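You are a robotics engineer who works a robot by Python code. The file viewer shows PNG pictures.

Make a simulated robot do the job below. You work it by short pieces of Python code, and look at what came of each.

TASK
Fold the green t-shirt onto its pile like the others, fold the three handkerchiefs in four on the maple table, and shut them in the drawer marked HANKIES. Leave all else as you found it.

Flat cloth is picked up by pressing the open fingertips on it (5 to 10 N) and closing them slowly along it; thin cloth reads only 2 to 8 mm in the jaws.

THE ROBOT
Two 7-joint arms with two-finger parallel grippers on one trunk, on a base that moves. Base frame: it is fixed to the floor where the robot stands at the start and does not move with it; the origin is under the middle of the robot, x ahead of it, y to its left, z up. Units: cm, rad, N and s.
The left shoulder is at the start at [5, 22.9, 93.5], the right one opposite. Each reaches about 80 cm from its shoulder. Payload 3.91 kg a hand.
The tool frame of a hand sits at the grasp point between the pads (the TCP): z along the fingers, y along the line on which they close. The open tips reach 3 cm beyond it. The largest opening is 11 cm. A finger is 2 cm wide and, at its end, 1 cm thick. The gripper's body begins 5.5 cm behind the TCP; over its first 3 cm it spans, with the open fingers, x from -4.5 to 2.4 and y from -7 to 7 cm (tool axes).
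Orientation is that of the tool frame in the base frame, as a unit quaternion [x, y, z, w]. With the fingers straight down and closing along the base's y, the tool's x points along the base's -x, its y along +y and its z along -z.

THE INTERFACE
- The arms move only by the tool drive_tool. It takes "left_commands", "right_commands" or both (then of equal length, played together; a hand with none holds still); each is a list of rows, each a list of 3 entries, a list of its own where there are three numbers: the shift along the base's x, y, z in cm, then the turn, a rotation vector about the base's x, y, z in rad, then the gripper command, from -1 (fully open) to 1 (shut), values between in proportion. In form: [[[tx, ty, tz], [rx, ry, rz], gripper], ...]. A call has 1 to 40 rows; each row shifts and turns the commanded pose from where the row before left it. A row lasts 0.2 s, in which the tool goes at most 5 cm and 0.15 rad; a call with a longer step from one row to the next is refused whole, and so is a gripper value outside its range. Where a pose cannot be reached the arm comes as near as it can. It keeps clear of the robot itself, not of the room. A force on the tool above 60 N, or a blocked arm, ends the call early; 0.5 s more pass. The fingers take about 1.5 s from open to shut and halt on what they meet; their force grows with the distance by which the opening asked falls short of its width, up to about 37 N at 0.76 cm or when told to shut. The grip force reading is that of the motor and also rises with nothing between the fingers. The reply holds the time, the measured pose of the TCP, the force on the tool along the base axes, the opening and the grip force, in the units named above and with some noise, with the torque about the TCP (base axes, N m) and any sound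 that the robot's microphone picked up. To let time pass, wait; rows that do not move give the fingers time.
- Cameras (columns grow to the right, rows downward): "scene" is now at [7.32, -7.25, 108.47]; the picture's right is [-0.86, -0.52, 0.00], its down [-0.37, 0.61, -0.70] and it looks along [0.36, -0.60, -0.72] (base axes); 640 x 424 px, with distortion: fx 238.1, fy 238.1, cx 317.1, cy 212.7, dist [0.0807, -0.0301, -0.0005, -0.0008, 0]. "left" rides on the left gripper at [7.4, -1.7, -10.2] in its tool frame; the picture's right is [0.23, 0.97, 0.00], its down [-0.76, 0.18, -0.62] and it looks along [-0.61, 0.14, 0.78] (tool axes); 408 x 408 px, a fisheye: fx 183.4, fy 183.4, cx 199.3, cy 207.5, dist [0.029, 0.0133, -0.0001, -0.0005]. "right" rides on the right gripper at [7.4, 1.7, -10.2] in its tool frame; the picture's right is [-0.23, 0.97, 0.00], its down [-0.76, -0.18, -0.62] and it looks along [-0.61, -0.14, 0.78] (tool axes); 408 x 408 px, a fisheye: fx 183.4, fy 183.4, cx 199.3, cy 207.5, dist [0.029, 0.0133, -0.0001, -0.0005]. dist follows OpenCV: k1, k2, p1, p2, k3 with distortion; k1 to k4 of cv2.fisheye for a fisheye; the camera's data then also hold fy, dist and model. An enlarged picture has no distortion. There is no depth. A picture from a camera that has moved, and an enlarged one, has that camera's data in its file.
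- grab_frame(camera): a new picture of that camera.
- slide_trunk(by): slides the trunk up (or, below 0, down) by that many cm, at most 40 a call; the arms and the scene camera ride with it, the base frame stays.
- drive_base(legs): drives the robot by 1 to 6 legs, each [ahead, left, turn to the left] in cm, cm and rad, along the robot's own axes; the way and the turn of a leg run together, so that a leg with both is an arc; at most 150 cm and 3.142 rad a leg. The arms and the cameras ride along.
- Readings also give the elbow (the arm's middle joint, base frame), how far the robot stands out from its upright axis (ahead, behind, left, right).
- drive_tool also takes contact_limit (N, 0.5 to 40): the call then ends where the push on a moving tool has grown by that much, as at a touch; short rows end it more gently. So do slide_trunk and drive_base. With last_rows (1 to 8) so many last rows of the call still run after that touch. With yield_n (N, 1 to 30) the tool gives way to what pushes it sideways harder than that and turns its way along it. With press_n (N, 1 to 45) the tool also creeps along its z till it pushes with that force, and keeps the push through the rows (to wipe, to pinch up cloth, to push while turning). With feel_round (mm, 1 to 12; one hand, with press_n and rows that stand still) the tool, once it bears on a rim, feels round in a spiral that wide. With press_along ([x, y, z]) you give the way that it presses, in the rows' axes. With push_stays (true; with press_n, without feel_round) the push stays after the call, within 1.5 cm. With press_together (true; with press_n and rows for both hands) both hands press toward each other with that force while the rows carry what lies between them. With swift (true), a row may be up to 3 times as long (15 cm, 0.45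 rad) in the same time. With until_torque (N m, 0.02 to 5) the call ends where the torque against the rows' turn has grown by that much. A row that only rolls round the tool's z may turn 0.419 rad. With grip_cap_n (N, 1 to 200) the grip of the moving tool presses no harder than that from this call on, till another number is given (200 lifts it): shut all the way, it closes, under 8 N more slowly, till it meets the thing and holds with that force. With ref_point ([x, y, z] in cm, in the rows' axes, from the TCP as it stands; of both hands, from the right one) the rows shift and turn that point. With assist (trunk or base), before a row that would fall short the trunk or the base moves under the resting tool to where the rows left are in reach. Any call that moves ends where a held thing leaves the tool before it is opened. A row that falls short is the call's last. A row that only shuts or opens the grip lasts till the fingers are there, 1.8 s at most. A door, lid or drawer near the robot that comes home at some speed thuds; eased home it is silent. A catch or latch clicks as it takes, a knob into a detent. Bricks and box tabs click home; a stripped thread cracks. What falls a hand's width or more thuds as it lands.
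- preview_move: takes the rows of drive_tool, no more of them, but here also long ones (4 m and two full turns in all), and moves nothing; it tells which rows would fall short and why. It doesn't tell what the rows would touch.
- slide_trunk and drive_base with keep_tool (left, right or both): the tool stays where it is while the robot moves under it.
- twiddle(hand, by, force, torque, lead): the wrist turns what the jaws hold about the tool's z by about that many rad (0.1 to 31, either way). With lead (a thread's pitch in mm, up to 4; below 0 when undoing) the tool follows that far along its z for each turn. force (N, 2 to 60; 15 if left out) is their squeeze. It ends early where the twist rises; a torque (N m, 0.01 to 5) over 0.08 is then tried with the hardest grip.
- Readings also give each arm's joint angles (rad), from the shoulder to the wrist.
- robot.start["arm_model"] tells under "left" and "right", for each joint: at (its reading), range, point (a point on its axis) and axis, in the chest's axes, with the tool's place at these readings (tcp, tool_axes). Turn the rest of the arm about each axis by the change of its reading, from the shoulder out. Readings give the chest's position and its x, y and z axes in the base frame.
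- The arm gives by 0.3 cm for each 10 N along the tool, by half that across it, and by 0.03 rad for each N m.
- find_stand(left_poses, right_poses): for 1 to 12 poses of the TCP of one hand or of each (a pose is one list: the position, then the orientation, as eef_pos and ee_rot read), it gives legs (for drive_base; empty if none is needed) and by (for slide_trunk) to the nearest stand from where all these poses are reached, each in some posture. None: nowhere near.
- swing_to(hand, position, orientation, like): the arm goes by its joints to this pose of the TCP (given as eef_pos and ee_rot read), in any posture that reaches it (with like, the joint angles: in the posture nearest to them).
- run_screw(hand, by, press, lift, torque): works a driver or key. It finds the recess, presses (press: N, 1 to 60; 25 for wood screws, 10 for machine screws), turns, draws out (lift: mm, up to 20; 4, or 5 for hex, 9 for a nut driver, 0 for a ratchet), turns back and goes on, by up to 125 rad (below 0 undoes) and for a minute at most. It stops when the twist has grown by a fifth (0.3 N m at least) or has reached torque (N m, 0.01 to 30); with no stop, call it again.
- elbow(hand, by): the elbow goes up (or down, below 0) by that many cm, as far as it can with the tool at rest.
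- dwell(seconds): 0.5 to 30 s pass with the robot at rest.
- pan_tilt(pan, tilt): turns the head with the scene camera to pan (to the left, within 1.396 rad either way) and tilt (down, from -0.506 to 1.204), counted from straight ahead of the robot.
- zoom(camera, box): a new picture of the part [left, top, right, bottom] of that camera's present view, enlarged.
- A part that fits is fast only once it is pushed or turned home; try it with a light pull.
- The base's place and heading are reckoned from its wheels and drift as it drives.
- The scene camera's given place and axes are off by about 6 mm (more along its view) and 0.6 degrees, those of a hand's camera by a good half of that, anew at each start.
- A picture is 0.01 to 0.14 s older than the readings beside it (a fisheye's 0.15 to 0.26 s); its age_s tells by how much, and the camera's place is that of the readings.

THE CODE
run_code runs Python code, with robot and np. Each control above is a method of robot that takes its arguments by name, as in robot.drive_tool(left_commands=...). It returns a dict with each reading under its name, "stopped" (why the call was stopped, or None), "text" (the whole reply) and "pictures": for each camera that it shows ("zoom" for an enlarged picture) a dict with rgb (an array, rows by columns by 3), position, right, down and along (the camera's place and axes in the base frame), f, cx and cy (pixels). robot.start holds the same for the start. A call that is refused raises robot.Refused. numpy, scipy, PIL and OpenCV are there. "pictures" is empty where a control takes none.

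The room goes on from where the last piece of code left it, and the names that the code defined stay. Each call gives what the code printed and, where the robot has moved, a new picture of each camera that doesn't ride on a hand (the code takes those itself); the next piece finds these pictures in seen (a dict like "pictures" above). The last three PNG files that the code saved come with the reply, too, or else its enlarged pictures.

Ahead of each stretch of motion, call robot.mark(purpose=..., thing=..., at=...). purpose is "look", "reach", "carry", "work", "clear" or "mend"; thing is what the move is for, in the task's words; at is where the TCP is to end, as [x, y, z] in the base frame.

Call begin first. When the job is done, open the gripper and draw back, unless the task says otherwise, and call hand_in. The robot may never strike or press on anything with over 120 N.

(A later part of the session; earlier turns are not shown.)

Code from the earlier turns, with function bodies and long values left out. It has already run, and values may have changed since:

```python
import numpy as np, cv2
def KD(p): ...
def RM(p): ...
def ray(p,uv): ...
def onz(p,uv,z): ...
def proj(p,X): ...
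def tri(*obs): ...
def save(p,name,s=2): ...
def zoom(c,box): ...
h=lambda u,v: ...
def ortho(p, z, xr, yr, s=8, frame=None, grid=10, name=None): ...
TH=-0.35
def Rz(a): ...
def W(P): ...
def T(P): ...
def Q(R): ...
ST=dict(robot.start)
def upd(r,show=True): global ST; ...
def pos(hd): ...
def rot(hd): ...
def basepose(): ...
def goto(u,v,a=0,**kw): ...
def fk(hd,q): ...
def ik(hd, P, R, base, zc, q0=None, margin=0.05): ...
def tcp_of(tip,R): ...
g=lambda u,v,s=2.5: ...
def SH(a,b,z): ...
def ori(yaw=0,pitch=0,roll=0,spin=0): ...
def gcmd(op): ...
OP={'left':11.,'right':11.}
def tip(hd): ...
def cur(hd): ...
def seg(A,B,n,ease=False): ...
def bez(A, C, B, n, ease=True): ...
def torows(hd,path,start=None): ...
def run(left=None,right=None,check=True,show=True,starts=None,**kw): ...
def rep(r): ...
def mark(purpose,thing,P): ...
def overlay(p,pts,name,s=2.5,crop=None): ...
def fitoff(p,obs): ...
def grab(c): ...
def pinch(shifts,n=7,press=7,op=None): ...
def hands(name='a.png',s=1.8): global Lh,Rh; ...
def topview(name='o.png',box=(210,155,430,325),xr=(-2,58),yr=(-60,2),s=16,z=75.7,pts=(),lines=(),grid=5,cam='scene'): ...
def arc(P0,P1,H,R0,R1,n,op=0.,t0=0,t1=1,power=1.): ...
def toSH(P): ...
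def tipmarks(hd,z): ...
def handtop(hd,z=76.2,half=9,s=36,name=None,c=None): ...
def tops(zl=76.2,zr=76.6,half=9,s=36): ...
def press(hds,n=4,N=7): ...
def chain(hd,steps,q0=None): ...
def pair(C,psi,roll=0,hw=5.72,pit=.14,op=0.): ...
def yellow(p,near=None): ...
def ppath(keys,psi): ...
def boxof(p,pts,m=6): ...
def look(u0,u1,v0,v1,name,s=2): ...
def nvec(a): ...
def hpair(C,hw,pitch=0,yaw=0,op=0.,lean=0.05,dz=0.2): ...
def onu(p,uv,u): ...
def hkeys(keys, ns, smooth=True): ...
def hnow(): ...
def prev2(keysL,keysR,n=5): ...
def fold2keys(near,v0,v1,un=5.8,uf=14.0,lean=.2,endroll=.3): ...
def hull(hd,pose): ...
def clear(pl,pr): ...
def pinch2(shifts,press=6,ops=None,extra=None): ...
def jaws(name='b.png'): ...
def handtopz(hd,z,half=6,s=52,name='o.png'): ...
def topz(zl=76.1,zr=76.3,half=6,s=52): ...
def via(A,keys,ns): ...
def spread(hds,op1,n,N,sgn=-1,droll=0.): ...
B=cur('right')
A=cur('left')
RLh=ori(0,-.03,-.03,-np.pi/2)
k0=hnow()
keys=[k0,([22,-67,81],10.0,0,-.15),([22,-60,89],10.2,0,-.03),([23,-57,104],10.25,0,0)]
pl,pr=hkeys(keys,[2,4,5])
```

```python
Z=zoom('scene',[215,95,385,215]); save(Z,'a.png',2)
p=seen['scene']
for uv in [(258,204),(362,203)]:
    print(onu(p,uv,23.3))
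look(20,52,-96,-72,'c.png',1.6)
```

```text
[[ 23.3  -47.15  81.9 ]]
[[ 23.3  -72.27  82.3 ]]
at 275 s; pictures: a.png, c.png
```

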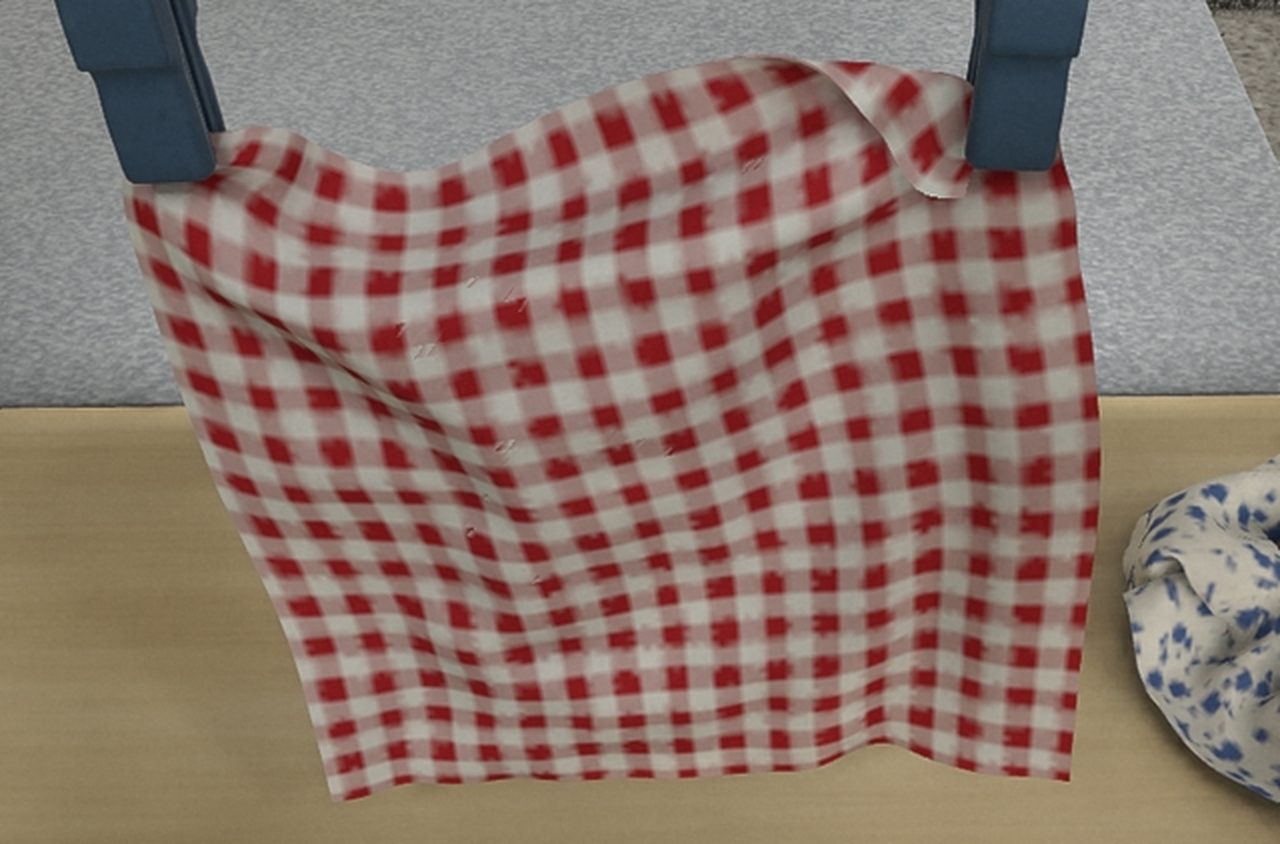

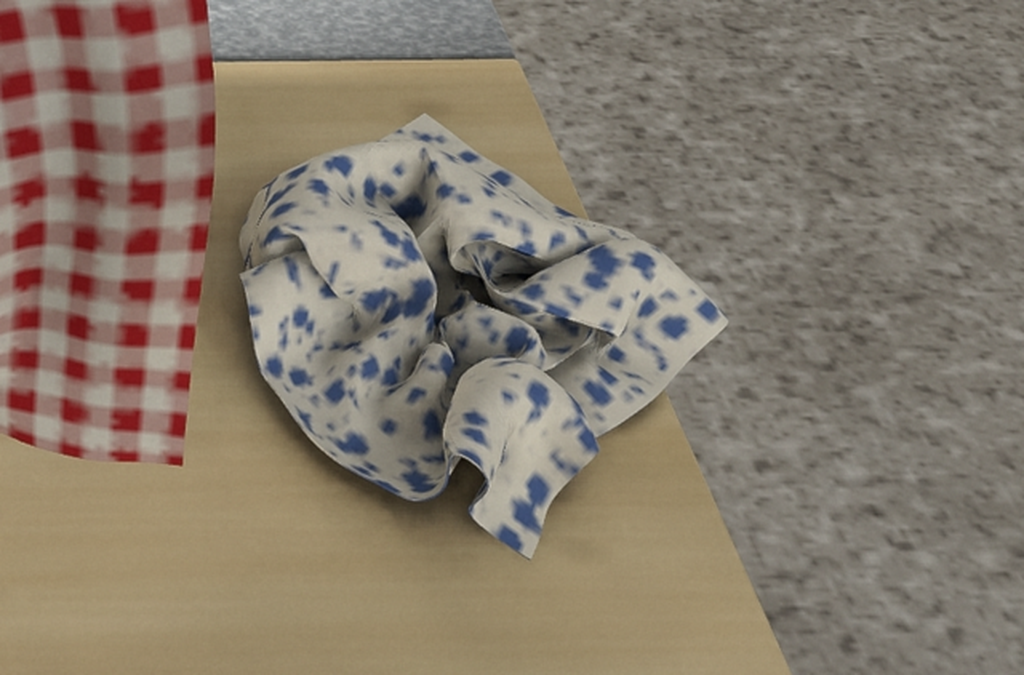

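```python
mark('carry','red handkerchief',[23,-41,107])
goto(-27.45,-45.0)
v=-40.5
def hp2(C,hw,pitch,du=0,dz=0,op=0.,lean=.05):
    C=np.array(C,float); d=np.array([du/2,hw,dz/2]); yaw=-np.arctan2(du/2,hw)
    return (C+d,ori(yaw,pitch,-lean,-np.pi/2),op),(C-d+[0,0,.2],ori(yaw,pitch,lean,-np.pi/2),op)
def both(keys,ns):
    return via(cur('left'),[k[0] for k in keys],ns),via(cur('right'),[k[1] for k in keys],ns)
keys=[hp2([-1.5,v,101],10.2,-.3,0,2),hp2([-3,v,96.5],10.2,-.3,0,2),hp2([9,v,93],10.2,-.33,1,1.7),hp2([21,v,84.5],10.2,-.38,1.8,.7),hp2([26,v,77.6],10.2,-.4,2,0)]
pl,pr=both(keys,[9,3,6,6,4])
mark('work','red handkerchief',[27,-40.5,80.5])
r=run(pl,pr)
Z=topview('c.png',box=(230,160,400,325),xr=(-2,36),yr=(-60,-22),s=24,z=76.1,grid=2)
```

```text
t=277.2 stop=None | l tip[ 23.01 -29.97 103.69] F=[ 0.26 -0.12 -0.2 ] gap=0.17 gf=37.1 | r tip[ 22.98 -50.52 104.17] F=[ 0.15  0.16 -0.2 ] gap=0.2 gf=37.3 
   >> ['stops so far: 2']
base (array([-27.92, -44.85]), 0.0020000000000000018) [56.0, 30.0, 44.0, 36.0]
t=283.3 stop=None | l tip[ 26.94 -30.27  77.62] F=[ 0.09  0.03 -0.4 ] gap=0.17 gf=37.4 | r tip[ 24.99 -50.72  77.8 ] F=[-0.83  0.23  1.3 ] gap=0.2 gf=37.3 
   >> ['stops so far: 2']
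at 283 s; pictures: scene, c.png
```

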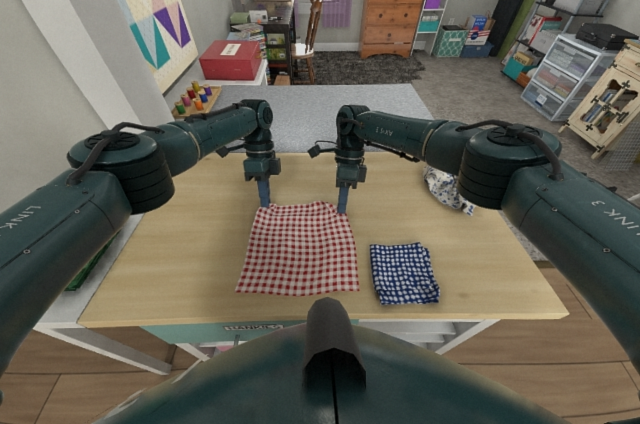

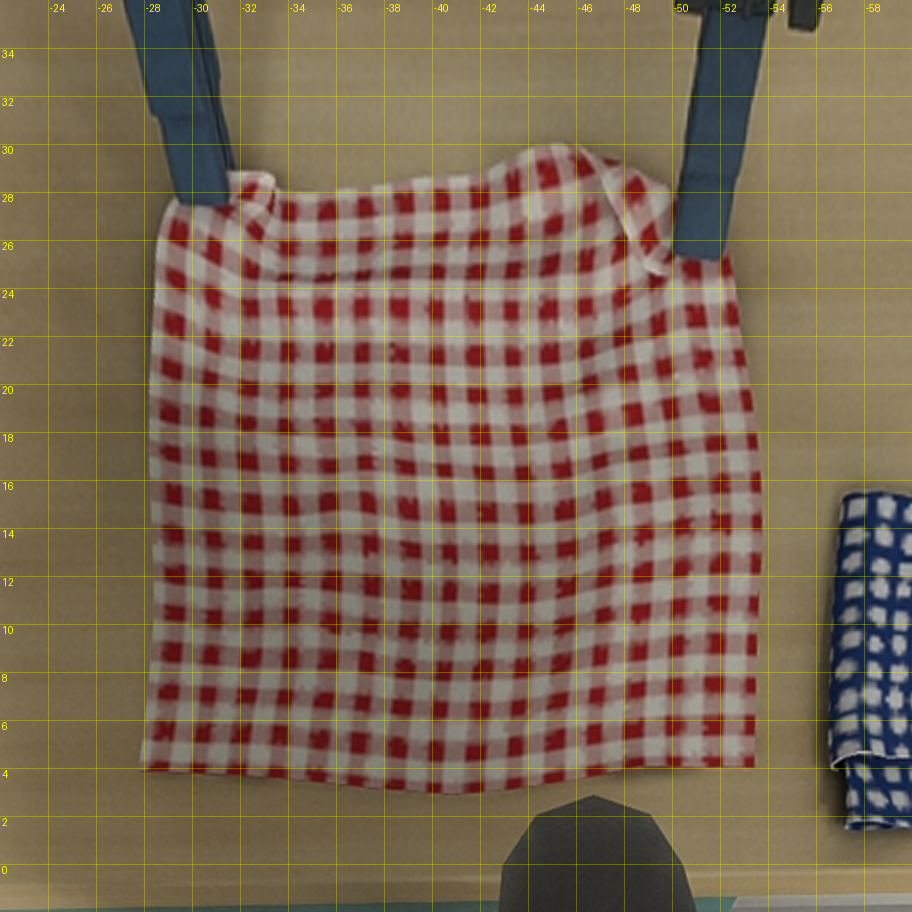

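```python
mark('clear','red handkerchief',[31,-40.5,82])
A=cur('left');B=cur('right')
pl=via(A,[(A[0]+[.8,.1,0],A[1],2.6),(A[0]+[3.6,.6,-.2],ori(0,-.25,-.05,-np.pi/2),3.4),(A[0]+[4.6,.8,1.8],ori(0,-.15,-.05,-np.pi/2),3.4)],[3,3,2])
pr=via(B,[(B[0]+[.8,-.1,0],B[1],2.6),(B[0]+[4.6,-1.,-.3],ori(0,-.25,.05,-np.pi/2),3.4),(B[0]+[6,-1.4,1.8],ori(0,-.15,.05,-np.pi/2),3.4)],[3,3,2])
r=run(pl,pr)
Z=topview('c.png',box=(230,160,400,325),xr=(-2,36),yr=(-60,-22),s=24,z=76.1,grid=2)
topz(76.2,76.3,8,44)
```

```text
t=285.6 stop=None | l tip[ 31.58 -29.51  79.4 ] F=[ 0.14 -0.38 -0.3 ] gap=3.46 gf=0.1 | r tip[ 31.02 -52.1   79.63] F=[0.15 0.16 0.2 ] gap=3.46 gf=0.1 
   >> ['stops so far: 2']
at 286 s; pictures: scene, c.png, o.png
```

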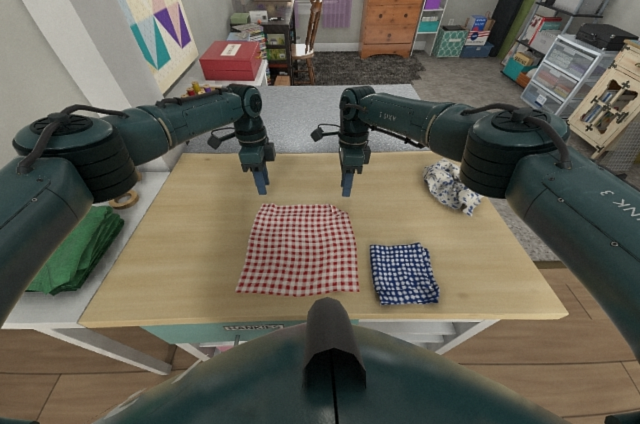

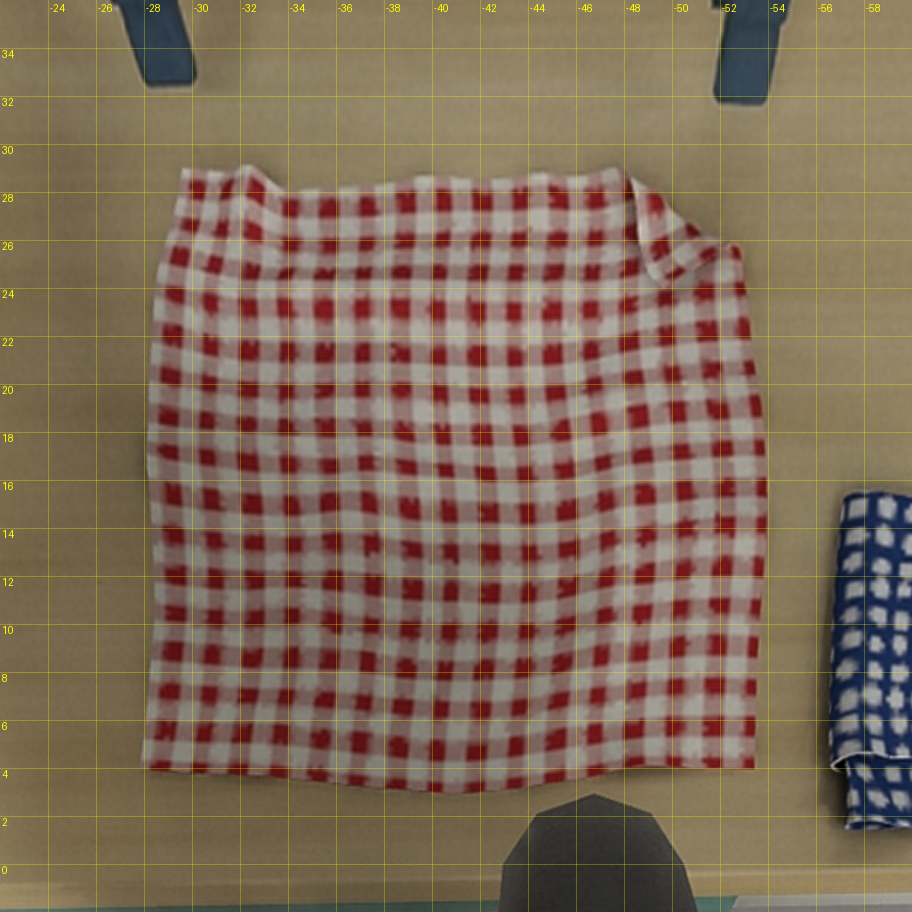

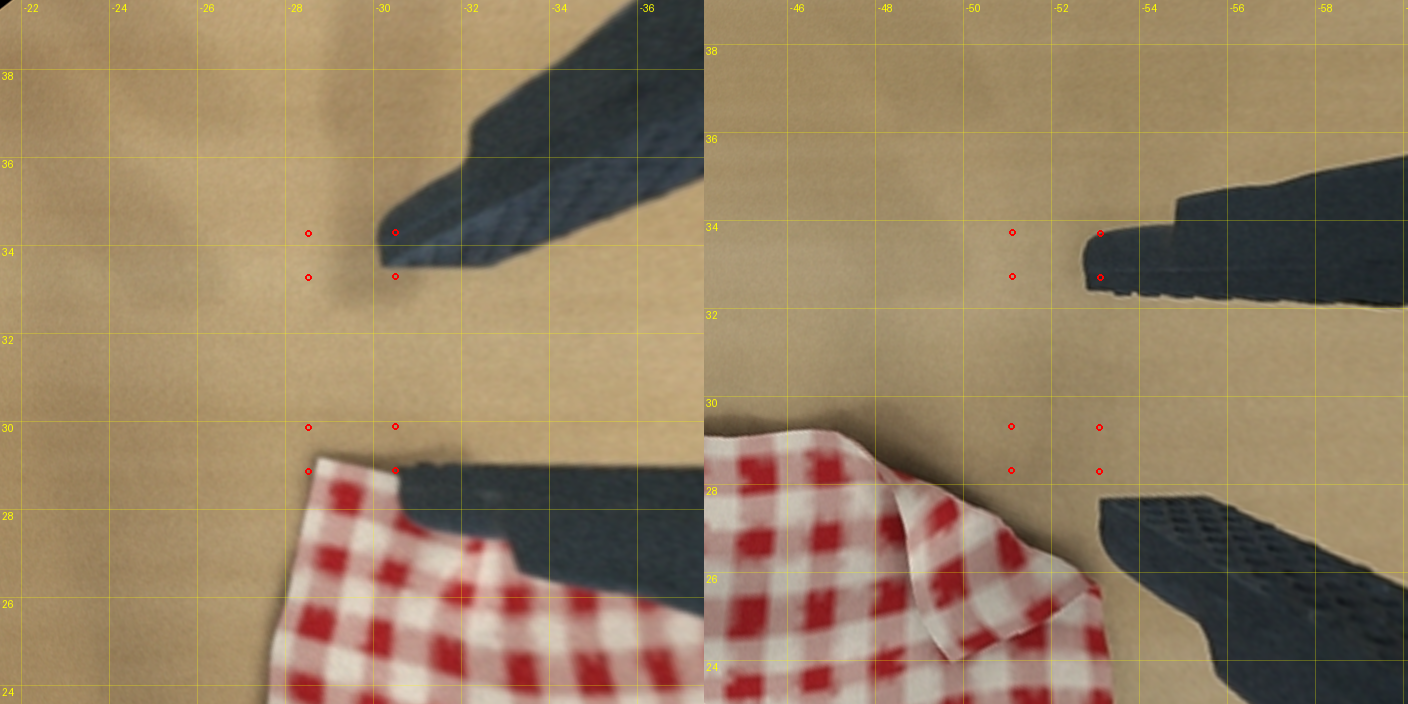

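```python
mark('reach','red handkerchief',[23.9,-49.4,79.3])
RS=ori(-.57,.03,0,-np.pi/2); RLh=ori(0,0,-.02,-np.pi/2)
pr=via(cur('right'),[(np.array([25,-50,79.3]),RS,1.6),(np.array([23.9,-49.35,77.4]),RS,1.4)],[5,2])
pl=via(cur('left'),[(np.array([19,-29.4,79.5]),RLh,3.2),(np.array([17.1,-29.3,78]),RLh,3.2)],[5,2])
print(clear(pl,pr))
r=run(pl,pr)
topz(76.1,76.4,7,50)
```

```text
[9.3, 8.9, 9.0, 9.8, 10.2, 9.9, 9.7]
t=287.4 stop=None | l tip[ 17.   -29.32  78.03] F=[ 0.26 -0.12 -0.3 ] gap=3.17 gf=0.1 | r tip[ 23.85 -49.45  77.39] F=[0.12 0.26 0.2 ] gap=1.55 gf=0.0 
   >> ['stops so far: 2']
at 287 s; pictures: scene, o.png
```

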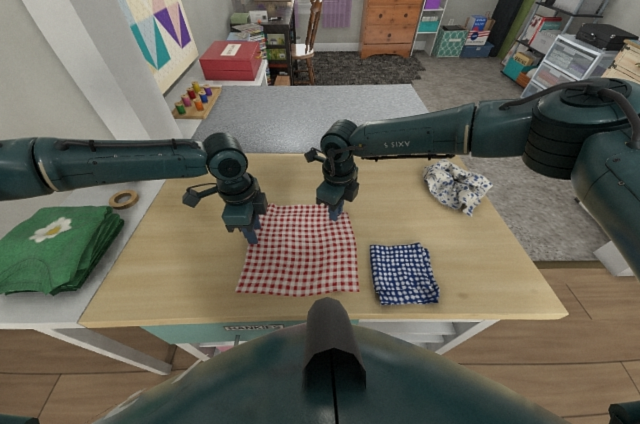

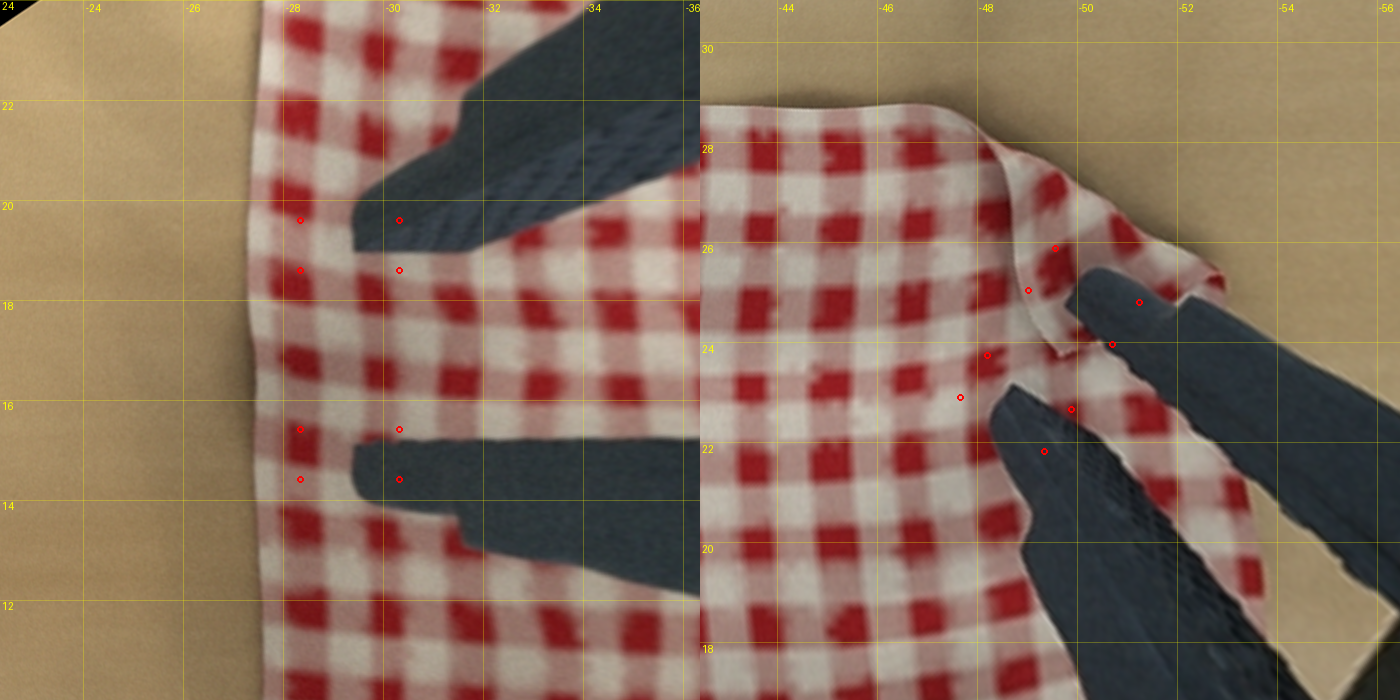

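```python
mark('work','red handkerchief',[26.8,-51.3,79.3])
run(right=seg(cur('right'),(np.array([23.7,-49.35,76.4]),RS,1.4),1))
press(['right'],3,4)
def spread2(hd,op1,n,N,d,rv=(0,0,0)):
    o=OP[hd]; d=np.array(d,float); rows=[[(Rz(TH)@(d*(op1-o)/2/n)).tolist(),(Rz(TH)@(np.array(rv,float)/n)).tolist(),gcmd(o+(op1-o)*(i+1)/n)] for i in range(n)]
    OP[hd]=op1
    return upd(robot.drive_tool(**{hd+'_commands':rows},press_n=N,press_along=[0,0,-1]))
d=np.array([np.cos(.57),-np.sin(.57),0]); ax=np.cross([0,0,1],d)
spread2('right',8.2,10,4,d,0.022*ax)
a=handtopz('right',76.3,7,50)
```

```text
t=288.1 stop=None | l tip[ 17.04 -29.3   78.05] F=[ 0.22 -0.03 -0.4 ] gap=3.17 gf=0.0 | r tip[ 23.74 -49.29  76.4 ] F=[0.38 0.14 0.1 ] gap=1.55 gf=0.1 
   >> ['stops so far: 2']
t=289.1 stop=None | l tip[ 17.03 -29.31  78.07] F=[ 0.23 -0.34 -0.2 ] gap=3.17 gf=0.0 | r tip[ 23.77 -49.31  76.15] F=[-0.25 -0.2   3.8 ] gap=1.35 gf=0.1 
   >> ['stops so far: 2']
t=291.6 stop=None | l tip[ 17.04 -29.31  78.06] F=[ 0.38 -0.18 -0.3 ] gap=3.17 gf=0.0 | r tip[ 26.54 -51.    76.17] F=[-0.83  0.23  3.8 ] gap=8.22 gf=0.9 
   >> ['stops so far: 2']
at 292 s; pictures: scene, o.png
```

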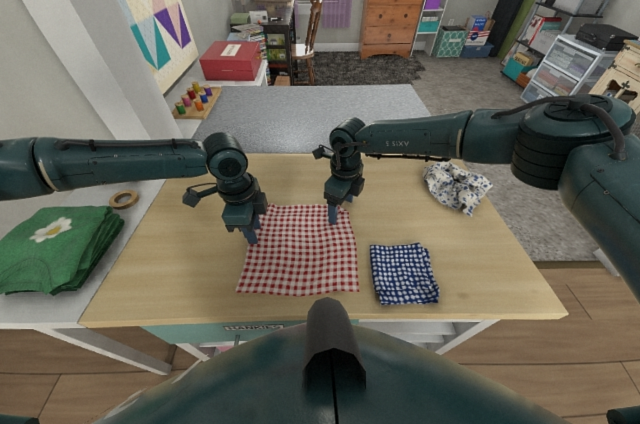

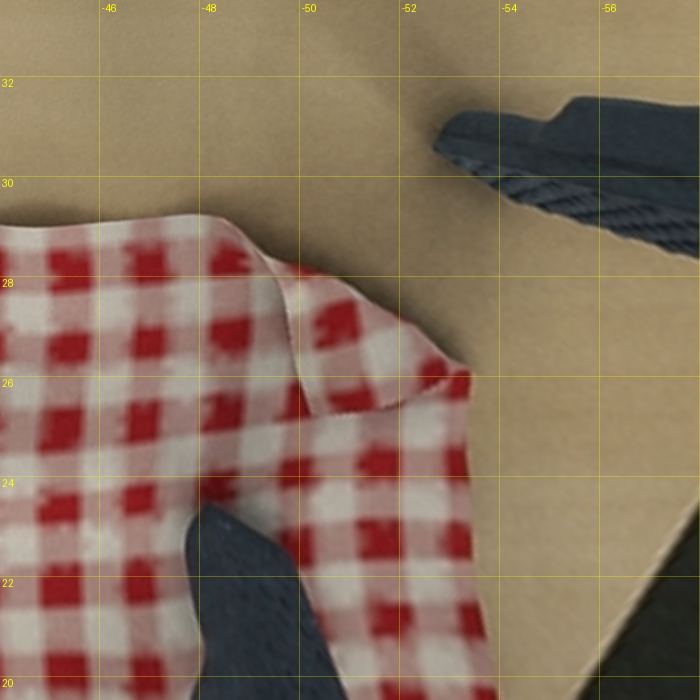

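```python
mark('reach','red handkerchief',[17.3,-52.2,79.3])
RRh=ori(0,0,.02,-np.pi/2)
pr=via(cur('right'),[(np.array([25,-51.5,79]),ori(-.45,0,0,-np.pi/2),7),(np.array([18.3,-52.2,78.8]),ori(-.05,0,.02,-np.pi/2),3.6),(np.array([17.3,-52.2,77.3]),RRh,3.2)],[2,4,2])
pl=seg(cur('left'),(np.array([16.4,-28.9,77.1]),RLh,3.2),8)
r=run(pl,pr)
topz(76.1,76.2,7,50)
```

```text
t=293.7 stop=None | l tip[ 16.42 -28.95  77.07] F=[ 0.36 -0.4  -0.2 ] gap=3.17 gf=0.1 | r tip[ 17.37 -52.3   77.1 ] F=[0.18 0.38 0.1 ] gap=3.2 gf=0.0 
   >> ['stops so far: 2']
at 294 s; pictures: scene, o.png
```

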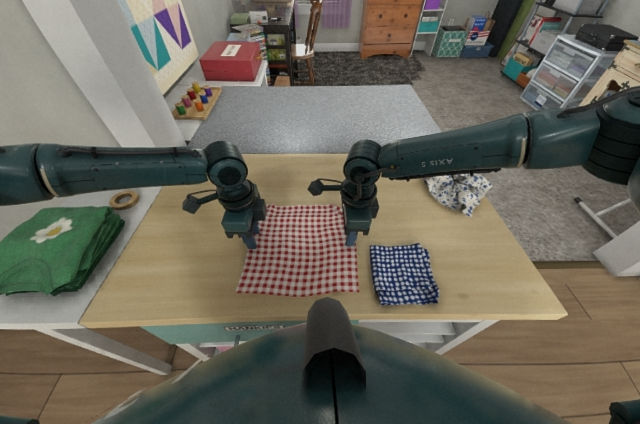

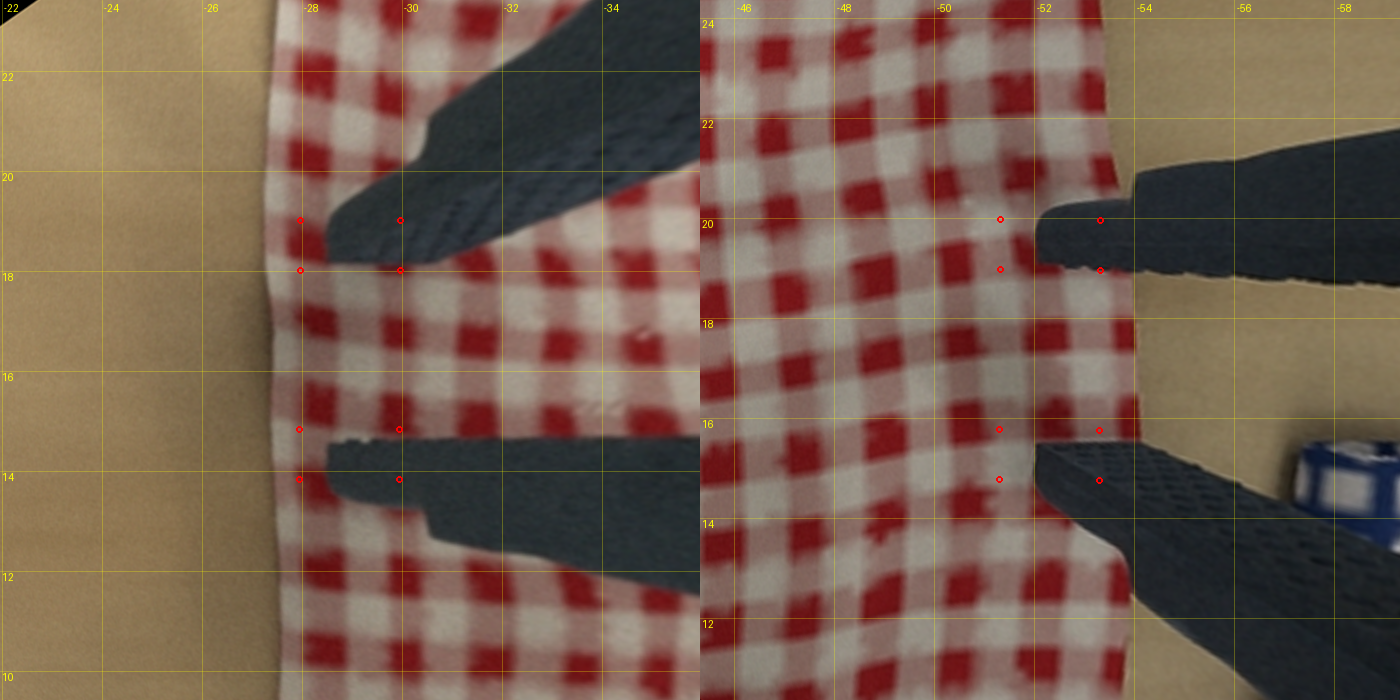

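```python
run(seg(cur('left'),(np.array([16.55,-29.0,76.1]),RLh,3.2),1),seg(cur('right'),(np.array([17.35,-52.3,76.3]),RRh,3.2),1))
press(['left','right'],3,7)
print(ST['left_wrist_torque'],ST['right_wrist_torque'])
mark('work','red handkerchief',[17,-40.6,79.2])
pinch({'left':[0,0,0],'right':[0,0,0]},n=6,press=7)
jaws()
Z=topview('c.png',box=(230,160,400,325),xr=(-2,36),yr=(-60,-22),s=24,z=76.1,grid=2)
```

```text
t=294.3 stop=None | l tip[ 16.53 -29.    76.08] F=[ 0.44 -0.05  1.4 ] gap=3.17 gf=0.1 | r tip[ 17.34 -52.16  76.32] F=[-0.03  0.09  0.1 ] gap=3.2 gf=0.2 
   >> ['stops so far: 2']
t=295.3 stop=None | l tip[ 16.56 -29.01  76.06] F=[-0.11  0.6   8.6 ] gap=3.17 gf=0.2 | r tip[ 17.32 -52.28  76.14] F=[ 1.36 -1.1   8.4 ] gap=3.17 gf=0.0 
   >> ['stops so far: 2']
[0.18, 0.2, 0.01] [-0.06, 0.17, 0.03]
t=298.3 stop=None | l tip[ 16.6  -29.01  76.05] F=[-0.26  0.12  6.7 ] gap=0.2 gf=37.3 | r tip[ 17.3  -52.21  76.16] F=[-1.55 -0.99  8.5 ] gap=0.2 gf=36.9 
   >> ['stops so far: 2']
at 298 s; pictures: scene, b.png, c.png
```

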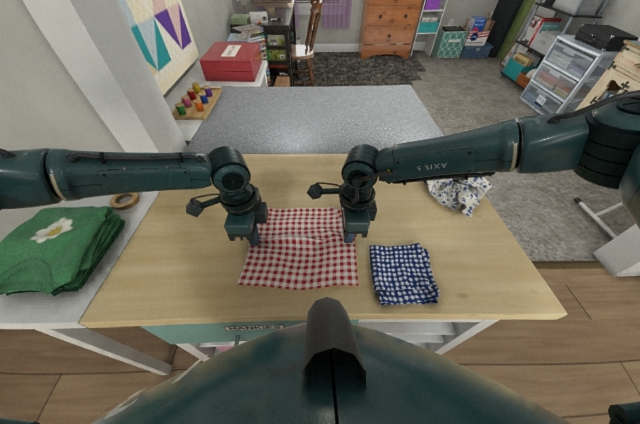

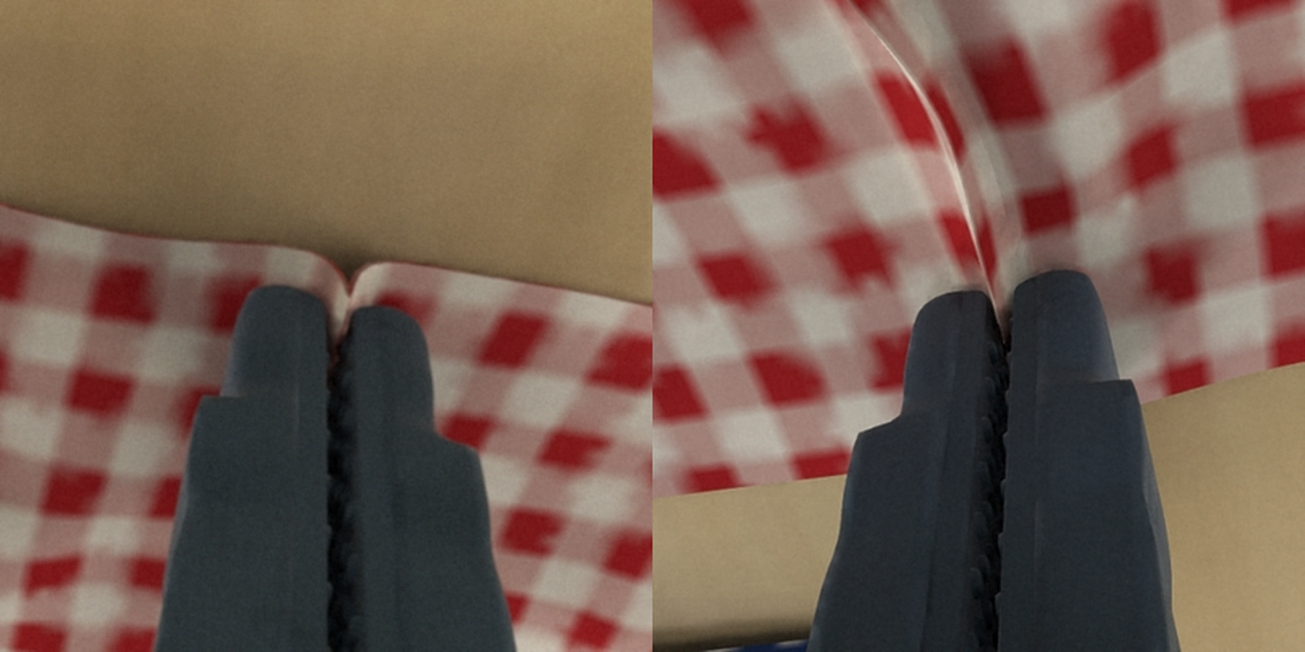

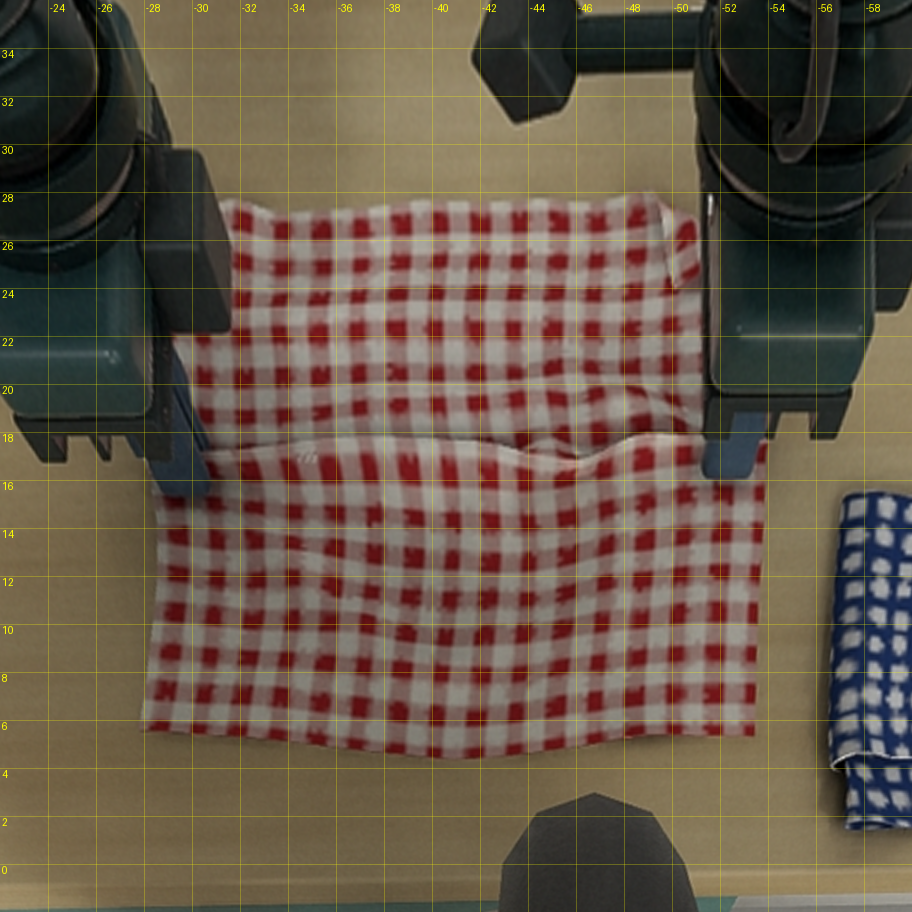

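```python
v=-40.6
keys=[hp2([15.5,v,82],11.65,-.05,-.4,0,lean=.02),hp2([10,v,90],11.65,-.15,0,0,lean=.02),hp2([2,v,90.5],11.65,-.3,0,0,lean=.02)]
pl,pr=both(keys,[3,4,3])
mark('work','red handkerchief',[2,-40.6,93.5])
r=run(pl,pr)
hands('a.png'); look(-6,12,-56,-25,'c.png',1.6)
```

```text
t=300.9 stop=None | l tip[  1.97 -28.9   90.18] F=[ 0.07 -0.19 -0.8 ] gap=0.2 gf=37.3 | r tip[  2.01 -52.34  90.27] F=[0.18 0.38 0.4 ] gap=0.2 gf=37.1 
   >> ['stops so far: 2']
at 302 s; pictures: scene, a.png, c.png
```

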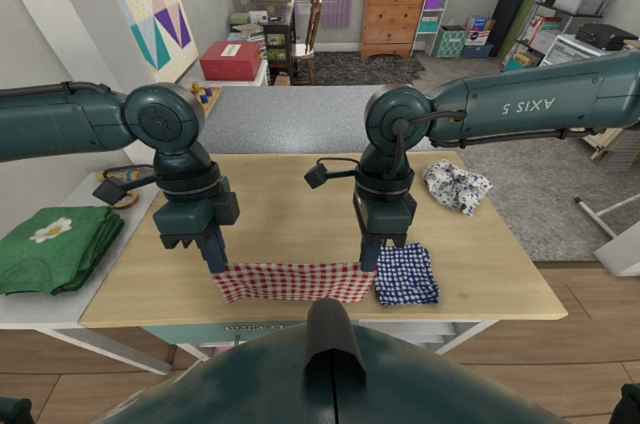

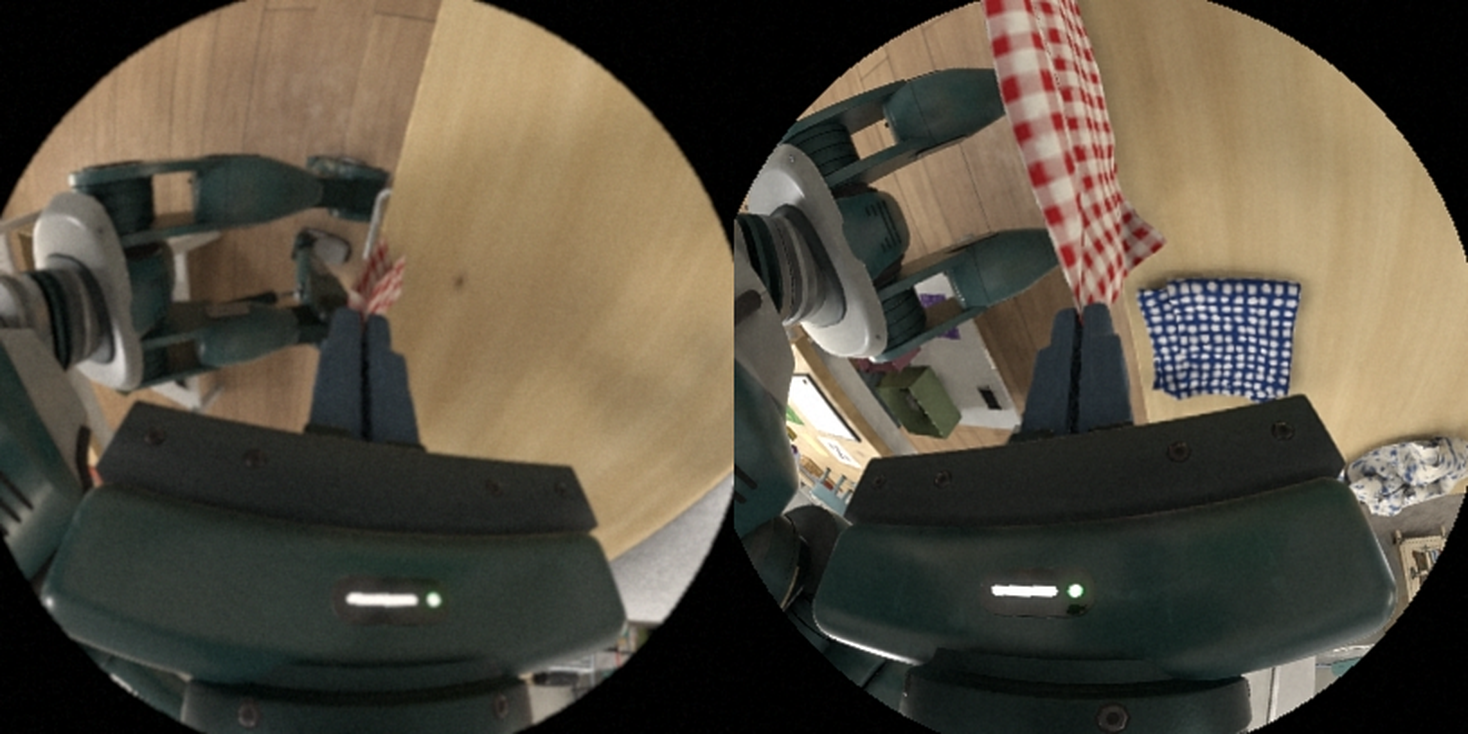

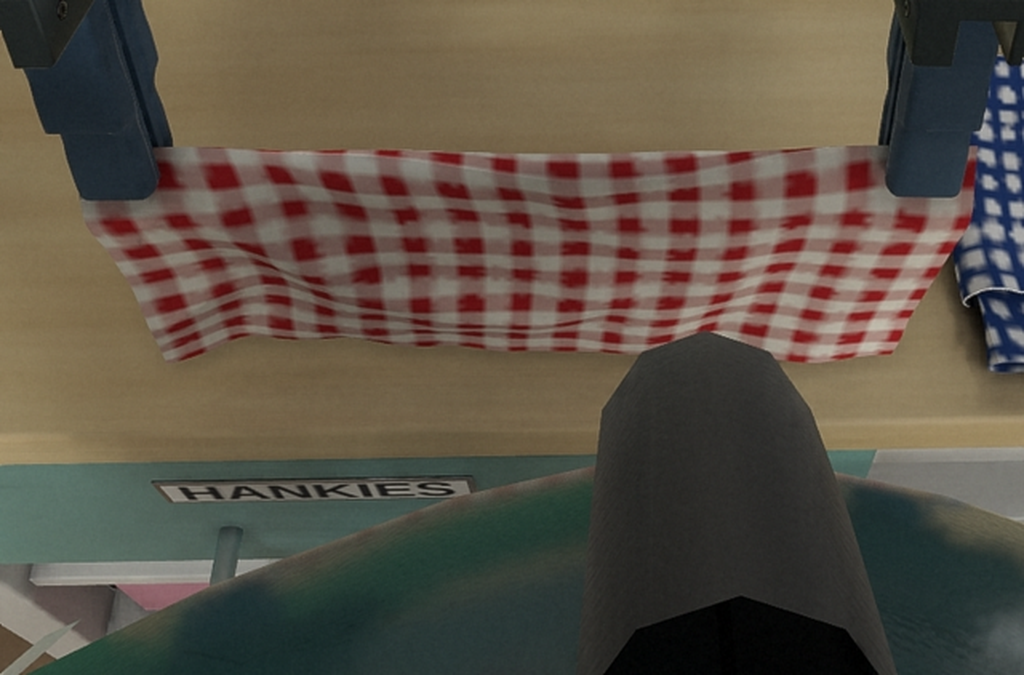

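```python
keys=[hp2([-3.5,v,89.5],11.7,-.3,lean=.02),hp2([-3.5,v,85],11.7,-.3,lean=.02),hp2([5,v,84],11.7,-.38,lean=.02),hp2([12,v,80.5],11.7,-.45,lean=.02),hp2([15.2,v,77.3],11.7,-.5,lean=.02)]
pl,pr=both(keys,[3,3,5,4,3])
mark('work','red handkerchief',[16.5,-40.6,80])
r=run(pl,pr)
Z=topview('c.png',box=(230,200,400,325),xr=(-2,22),yr=(-60,-22),s=28,z=76.2,grid=2)
hands('a.png')
```

```text
t=305.6 stop=None | l tip[ 15.16 -28.9   77.24] F=[-0.03 -0.22 -0.6 ] gap=0.2 gf=37.2 | r tip[ 15.18 -52.3   77.55] F=[-0.52  0.55  1.  ] gap=0.2 gf=36.9 
   >> ['stops so far: 2']
at 306 s; pictures: scene, c.png, a.png
```

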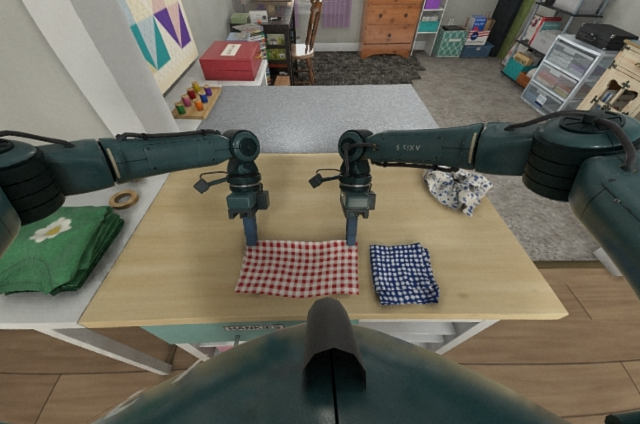

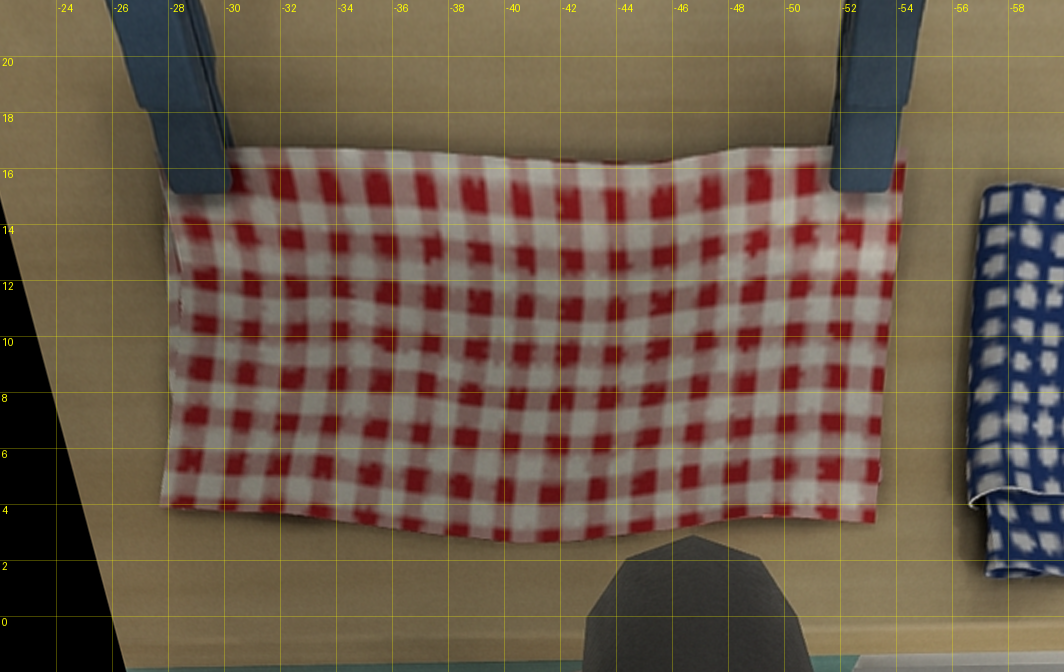

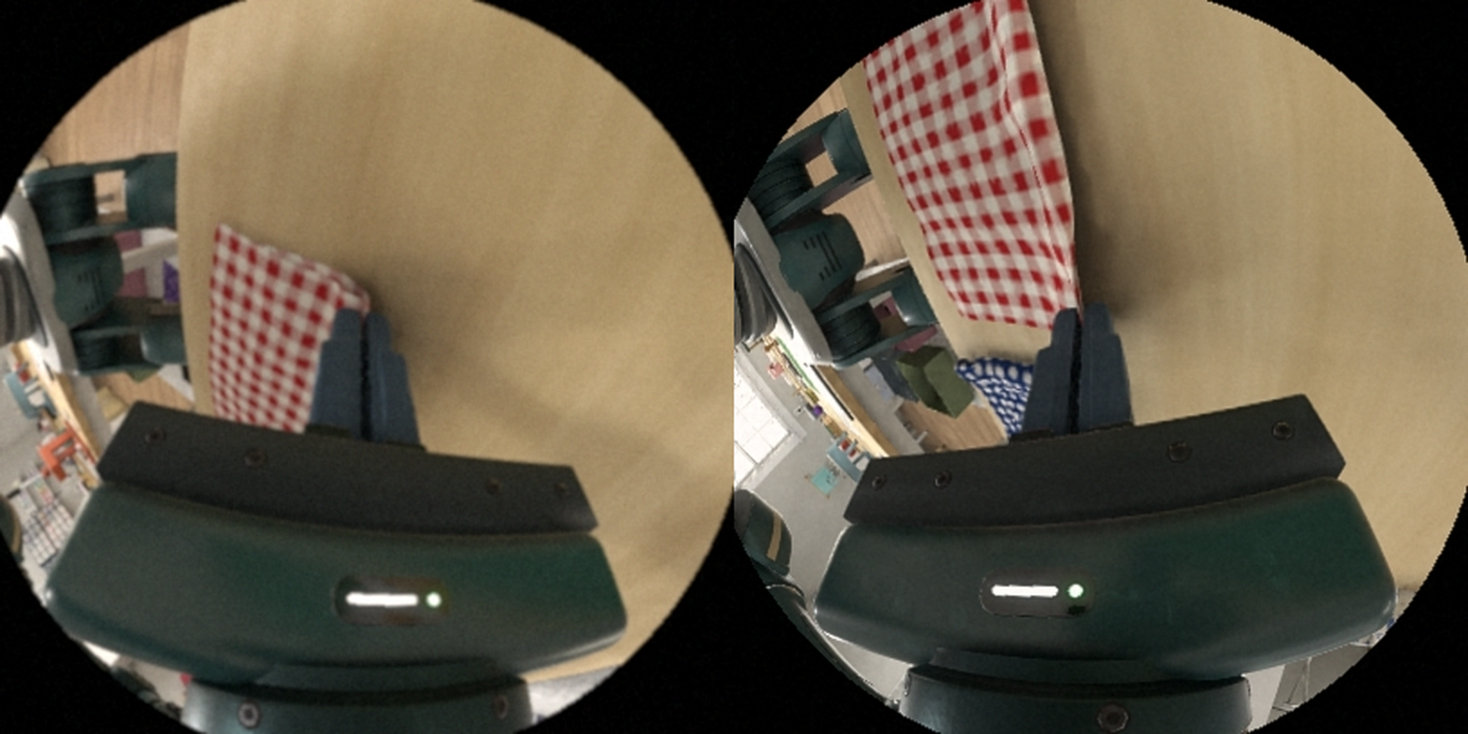

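```python
mark('clear','red handkerchief',[18,-40.6,82])
A=cur('left');B=cur('right')
RN=ori(0,0.0,0,0); RF=ori(0,-.35,0,-np.pi)
kl=[(A[0]+[.7,0,0],A[1],2.4),(A[0]+[3,0,1.2],A[1],3.0),(np.array([19,-32,83]),ori(0,-.4,0,-np.pi*.72),3.2),(np.array([14.6,-40,79.5]),RF,3.2)]
kr=[(B[0]+[.7,0,0],B[1],2.4),(B[0]+[3,0,1.2],B[1],3.0),(np.array([10,-51,83]),ori(0,-.2,0,-np.pi*.26),3.2),(np.array([6.0,-40.6,79]),RN,3.2)]
pl=via(A,kl,[2,2,6,7]); pr=via(B,kr,[2,2,6,7])
print(clear(pl,pr))
r=run(pl[:4],pr[:4])
Z=topview('c.png',box=(230,200,400,325),xr=(-2,22),yr=(-60,-22),s=28,z=76.2,grid=2)
```

```text
[9.7, 9.7, 9.7, 9.6, 8.2, 7.4, 7.6, 8.3, 9.3, 9.1, 7.6, 5.2, 3.5, 2.8, 2.7, 2.8, 3.2]
t=306.9 stop=None | l tip[ 17.94 -29.11  78.48] F=[ 0.14 -0.38 -0.5 ] gap=3.04 gf=0.1 | r tip[ 17.6  -52.24  78.76] F=[-0.36  0.4   0.8 ] gap=2.97 gf=0.0 
   >> ['stops so far: 2']
at 307 s; pictures: scene, c.png
```

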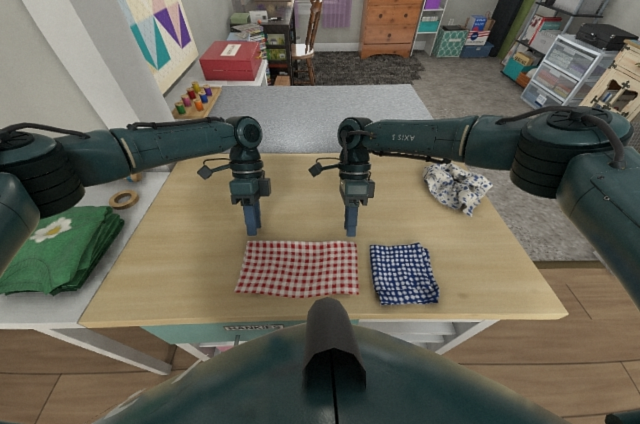

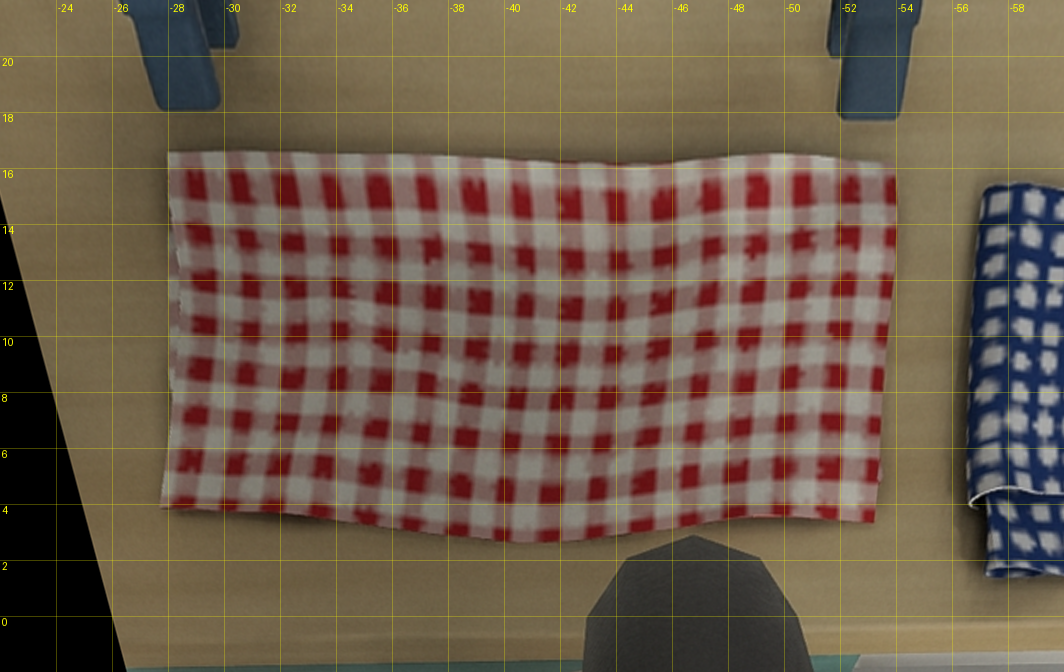

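```python
mark('reach','red handkerchief',[6,-40.3,80.5])
kl=[(np.array([19,-32,83]),ori(0,-.4,0,-np.pi*.72),3.2),(np.array([14.8,-39.5,80.3]),ori(0,-.35,0,-np.pi*.97),3.2),(np.array([14.4,-40.2,78.0]),RF,3.2)]
kr=[(np.array([10,-51,83]),ori(0,-.2,0,-np.pi*.26),3.2),(np.array([6.0,-41.5,80]),ori(0,0,0,-.1),3.2),(np.array([6.0,-40.3,77.6]),RN,3.2)]
pl=via(cur('left'),kl,[5,6,2]); pr=via(cur('right'),kr,[5,6,2])
print(clear(pl,pr))
r=run(pl,pr)
topz(76.3,76.4,7,50)
```

```text
[7.8, 7.3, 7.9, 9.3, 9.0, 7.5, 5.0, 3.4, 2.7, 3.0, 3.0, 3.1, 3.0]
Traceback (most recent call last):
  File "code125", line 6, in <module>
    r=run(pl,pr)
  File "code13", line 37, in run
    if (ms>5 or mr>0.15) and not kw.get('swift'): raise Exception(f'{k} step too long {ms} {mr}')
                                                  ^^^^^^^^^^^^^^^^^^^^^^^^^^^^^^^^^^^^^^^^^^^^^^^
Exception: right_commands step too long 1.9384128397880096 0.16155117441804076
at 307 s; pictures: none, as the robot has not moved
```

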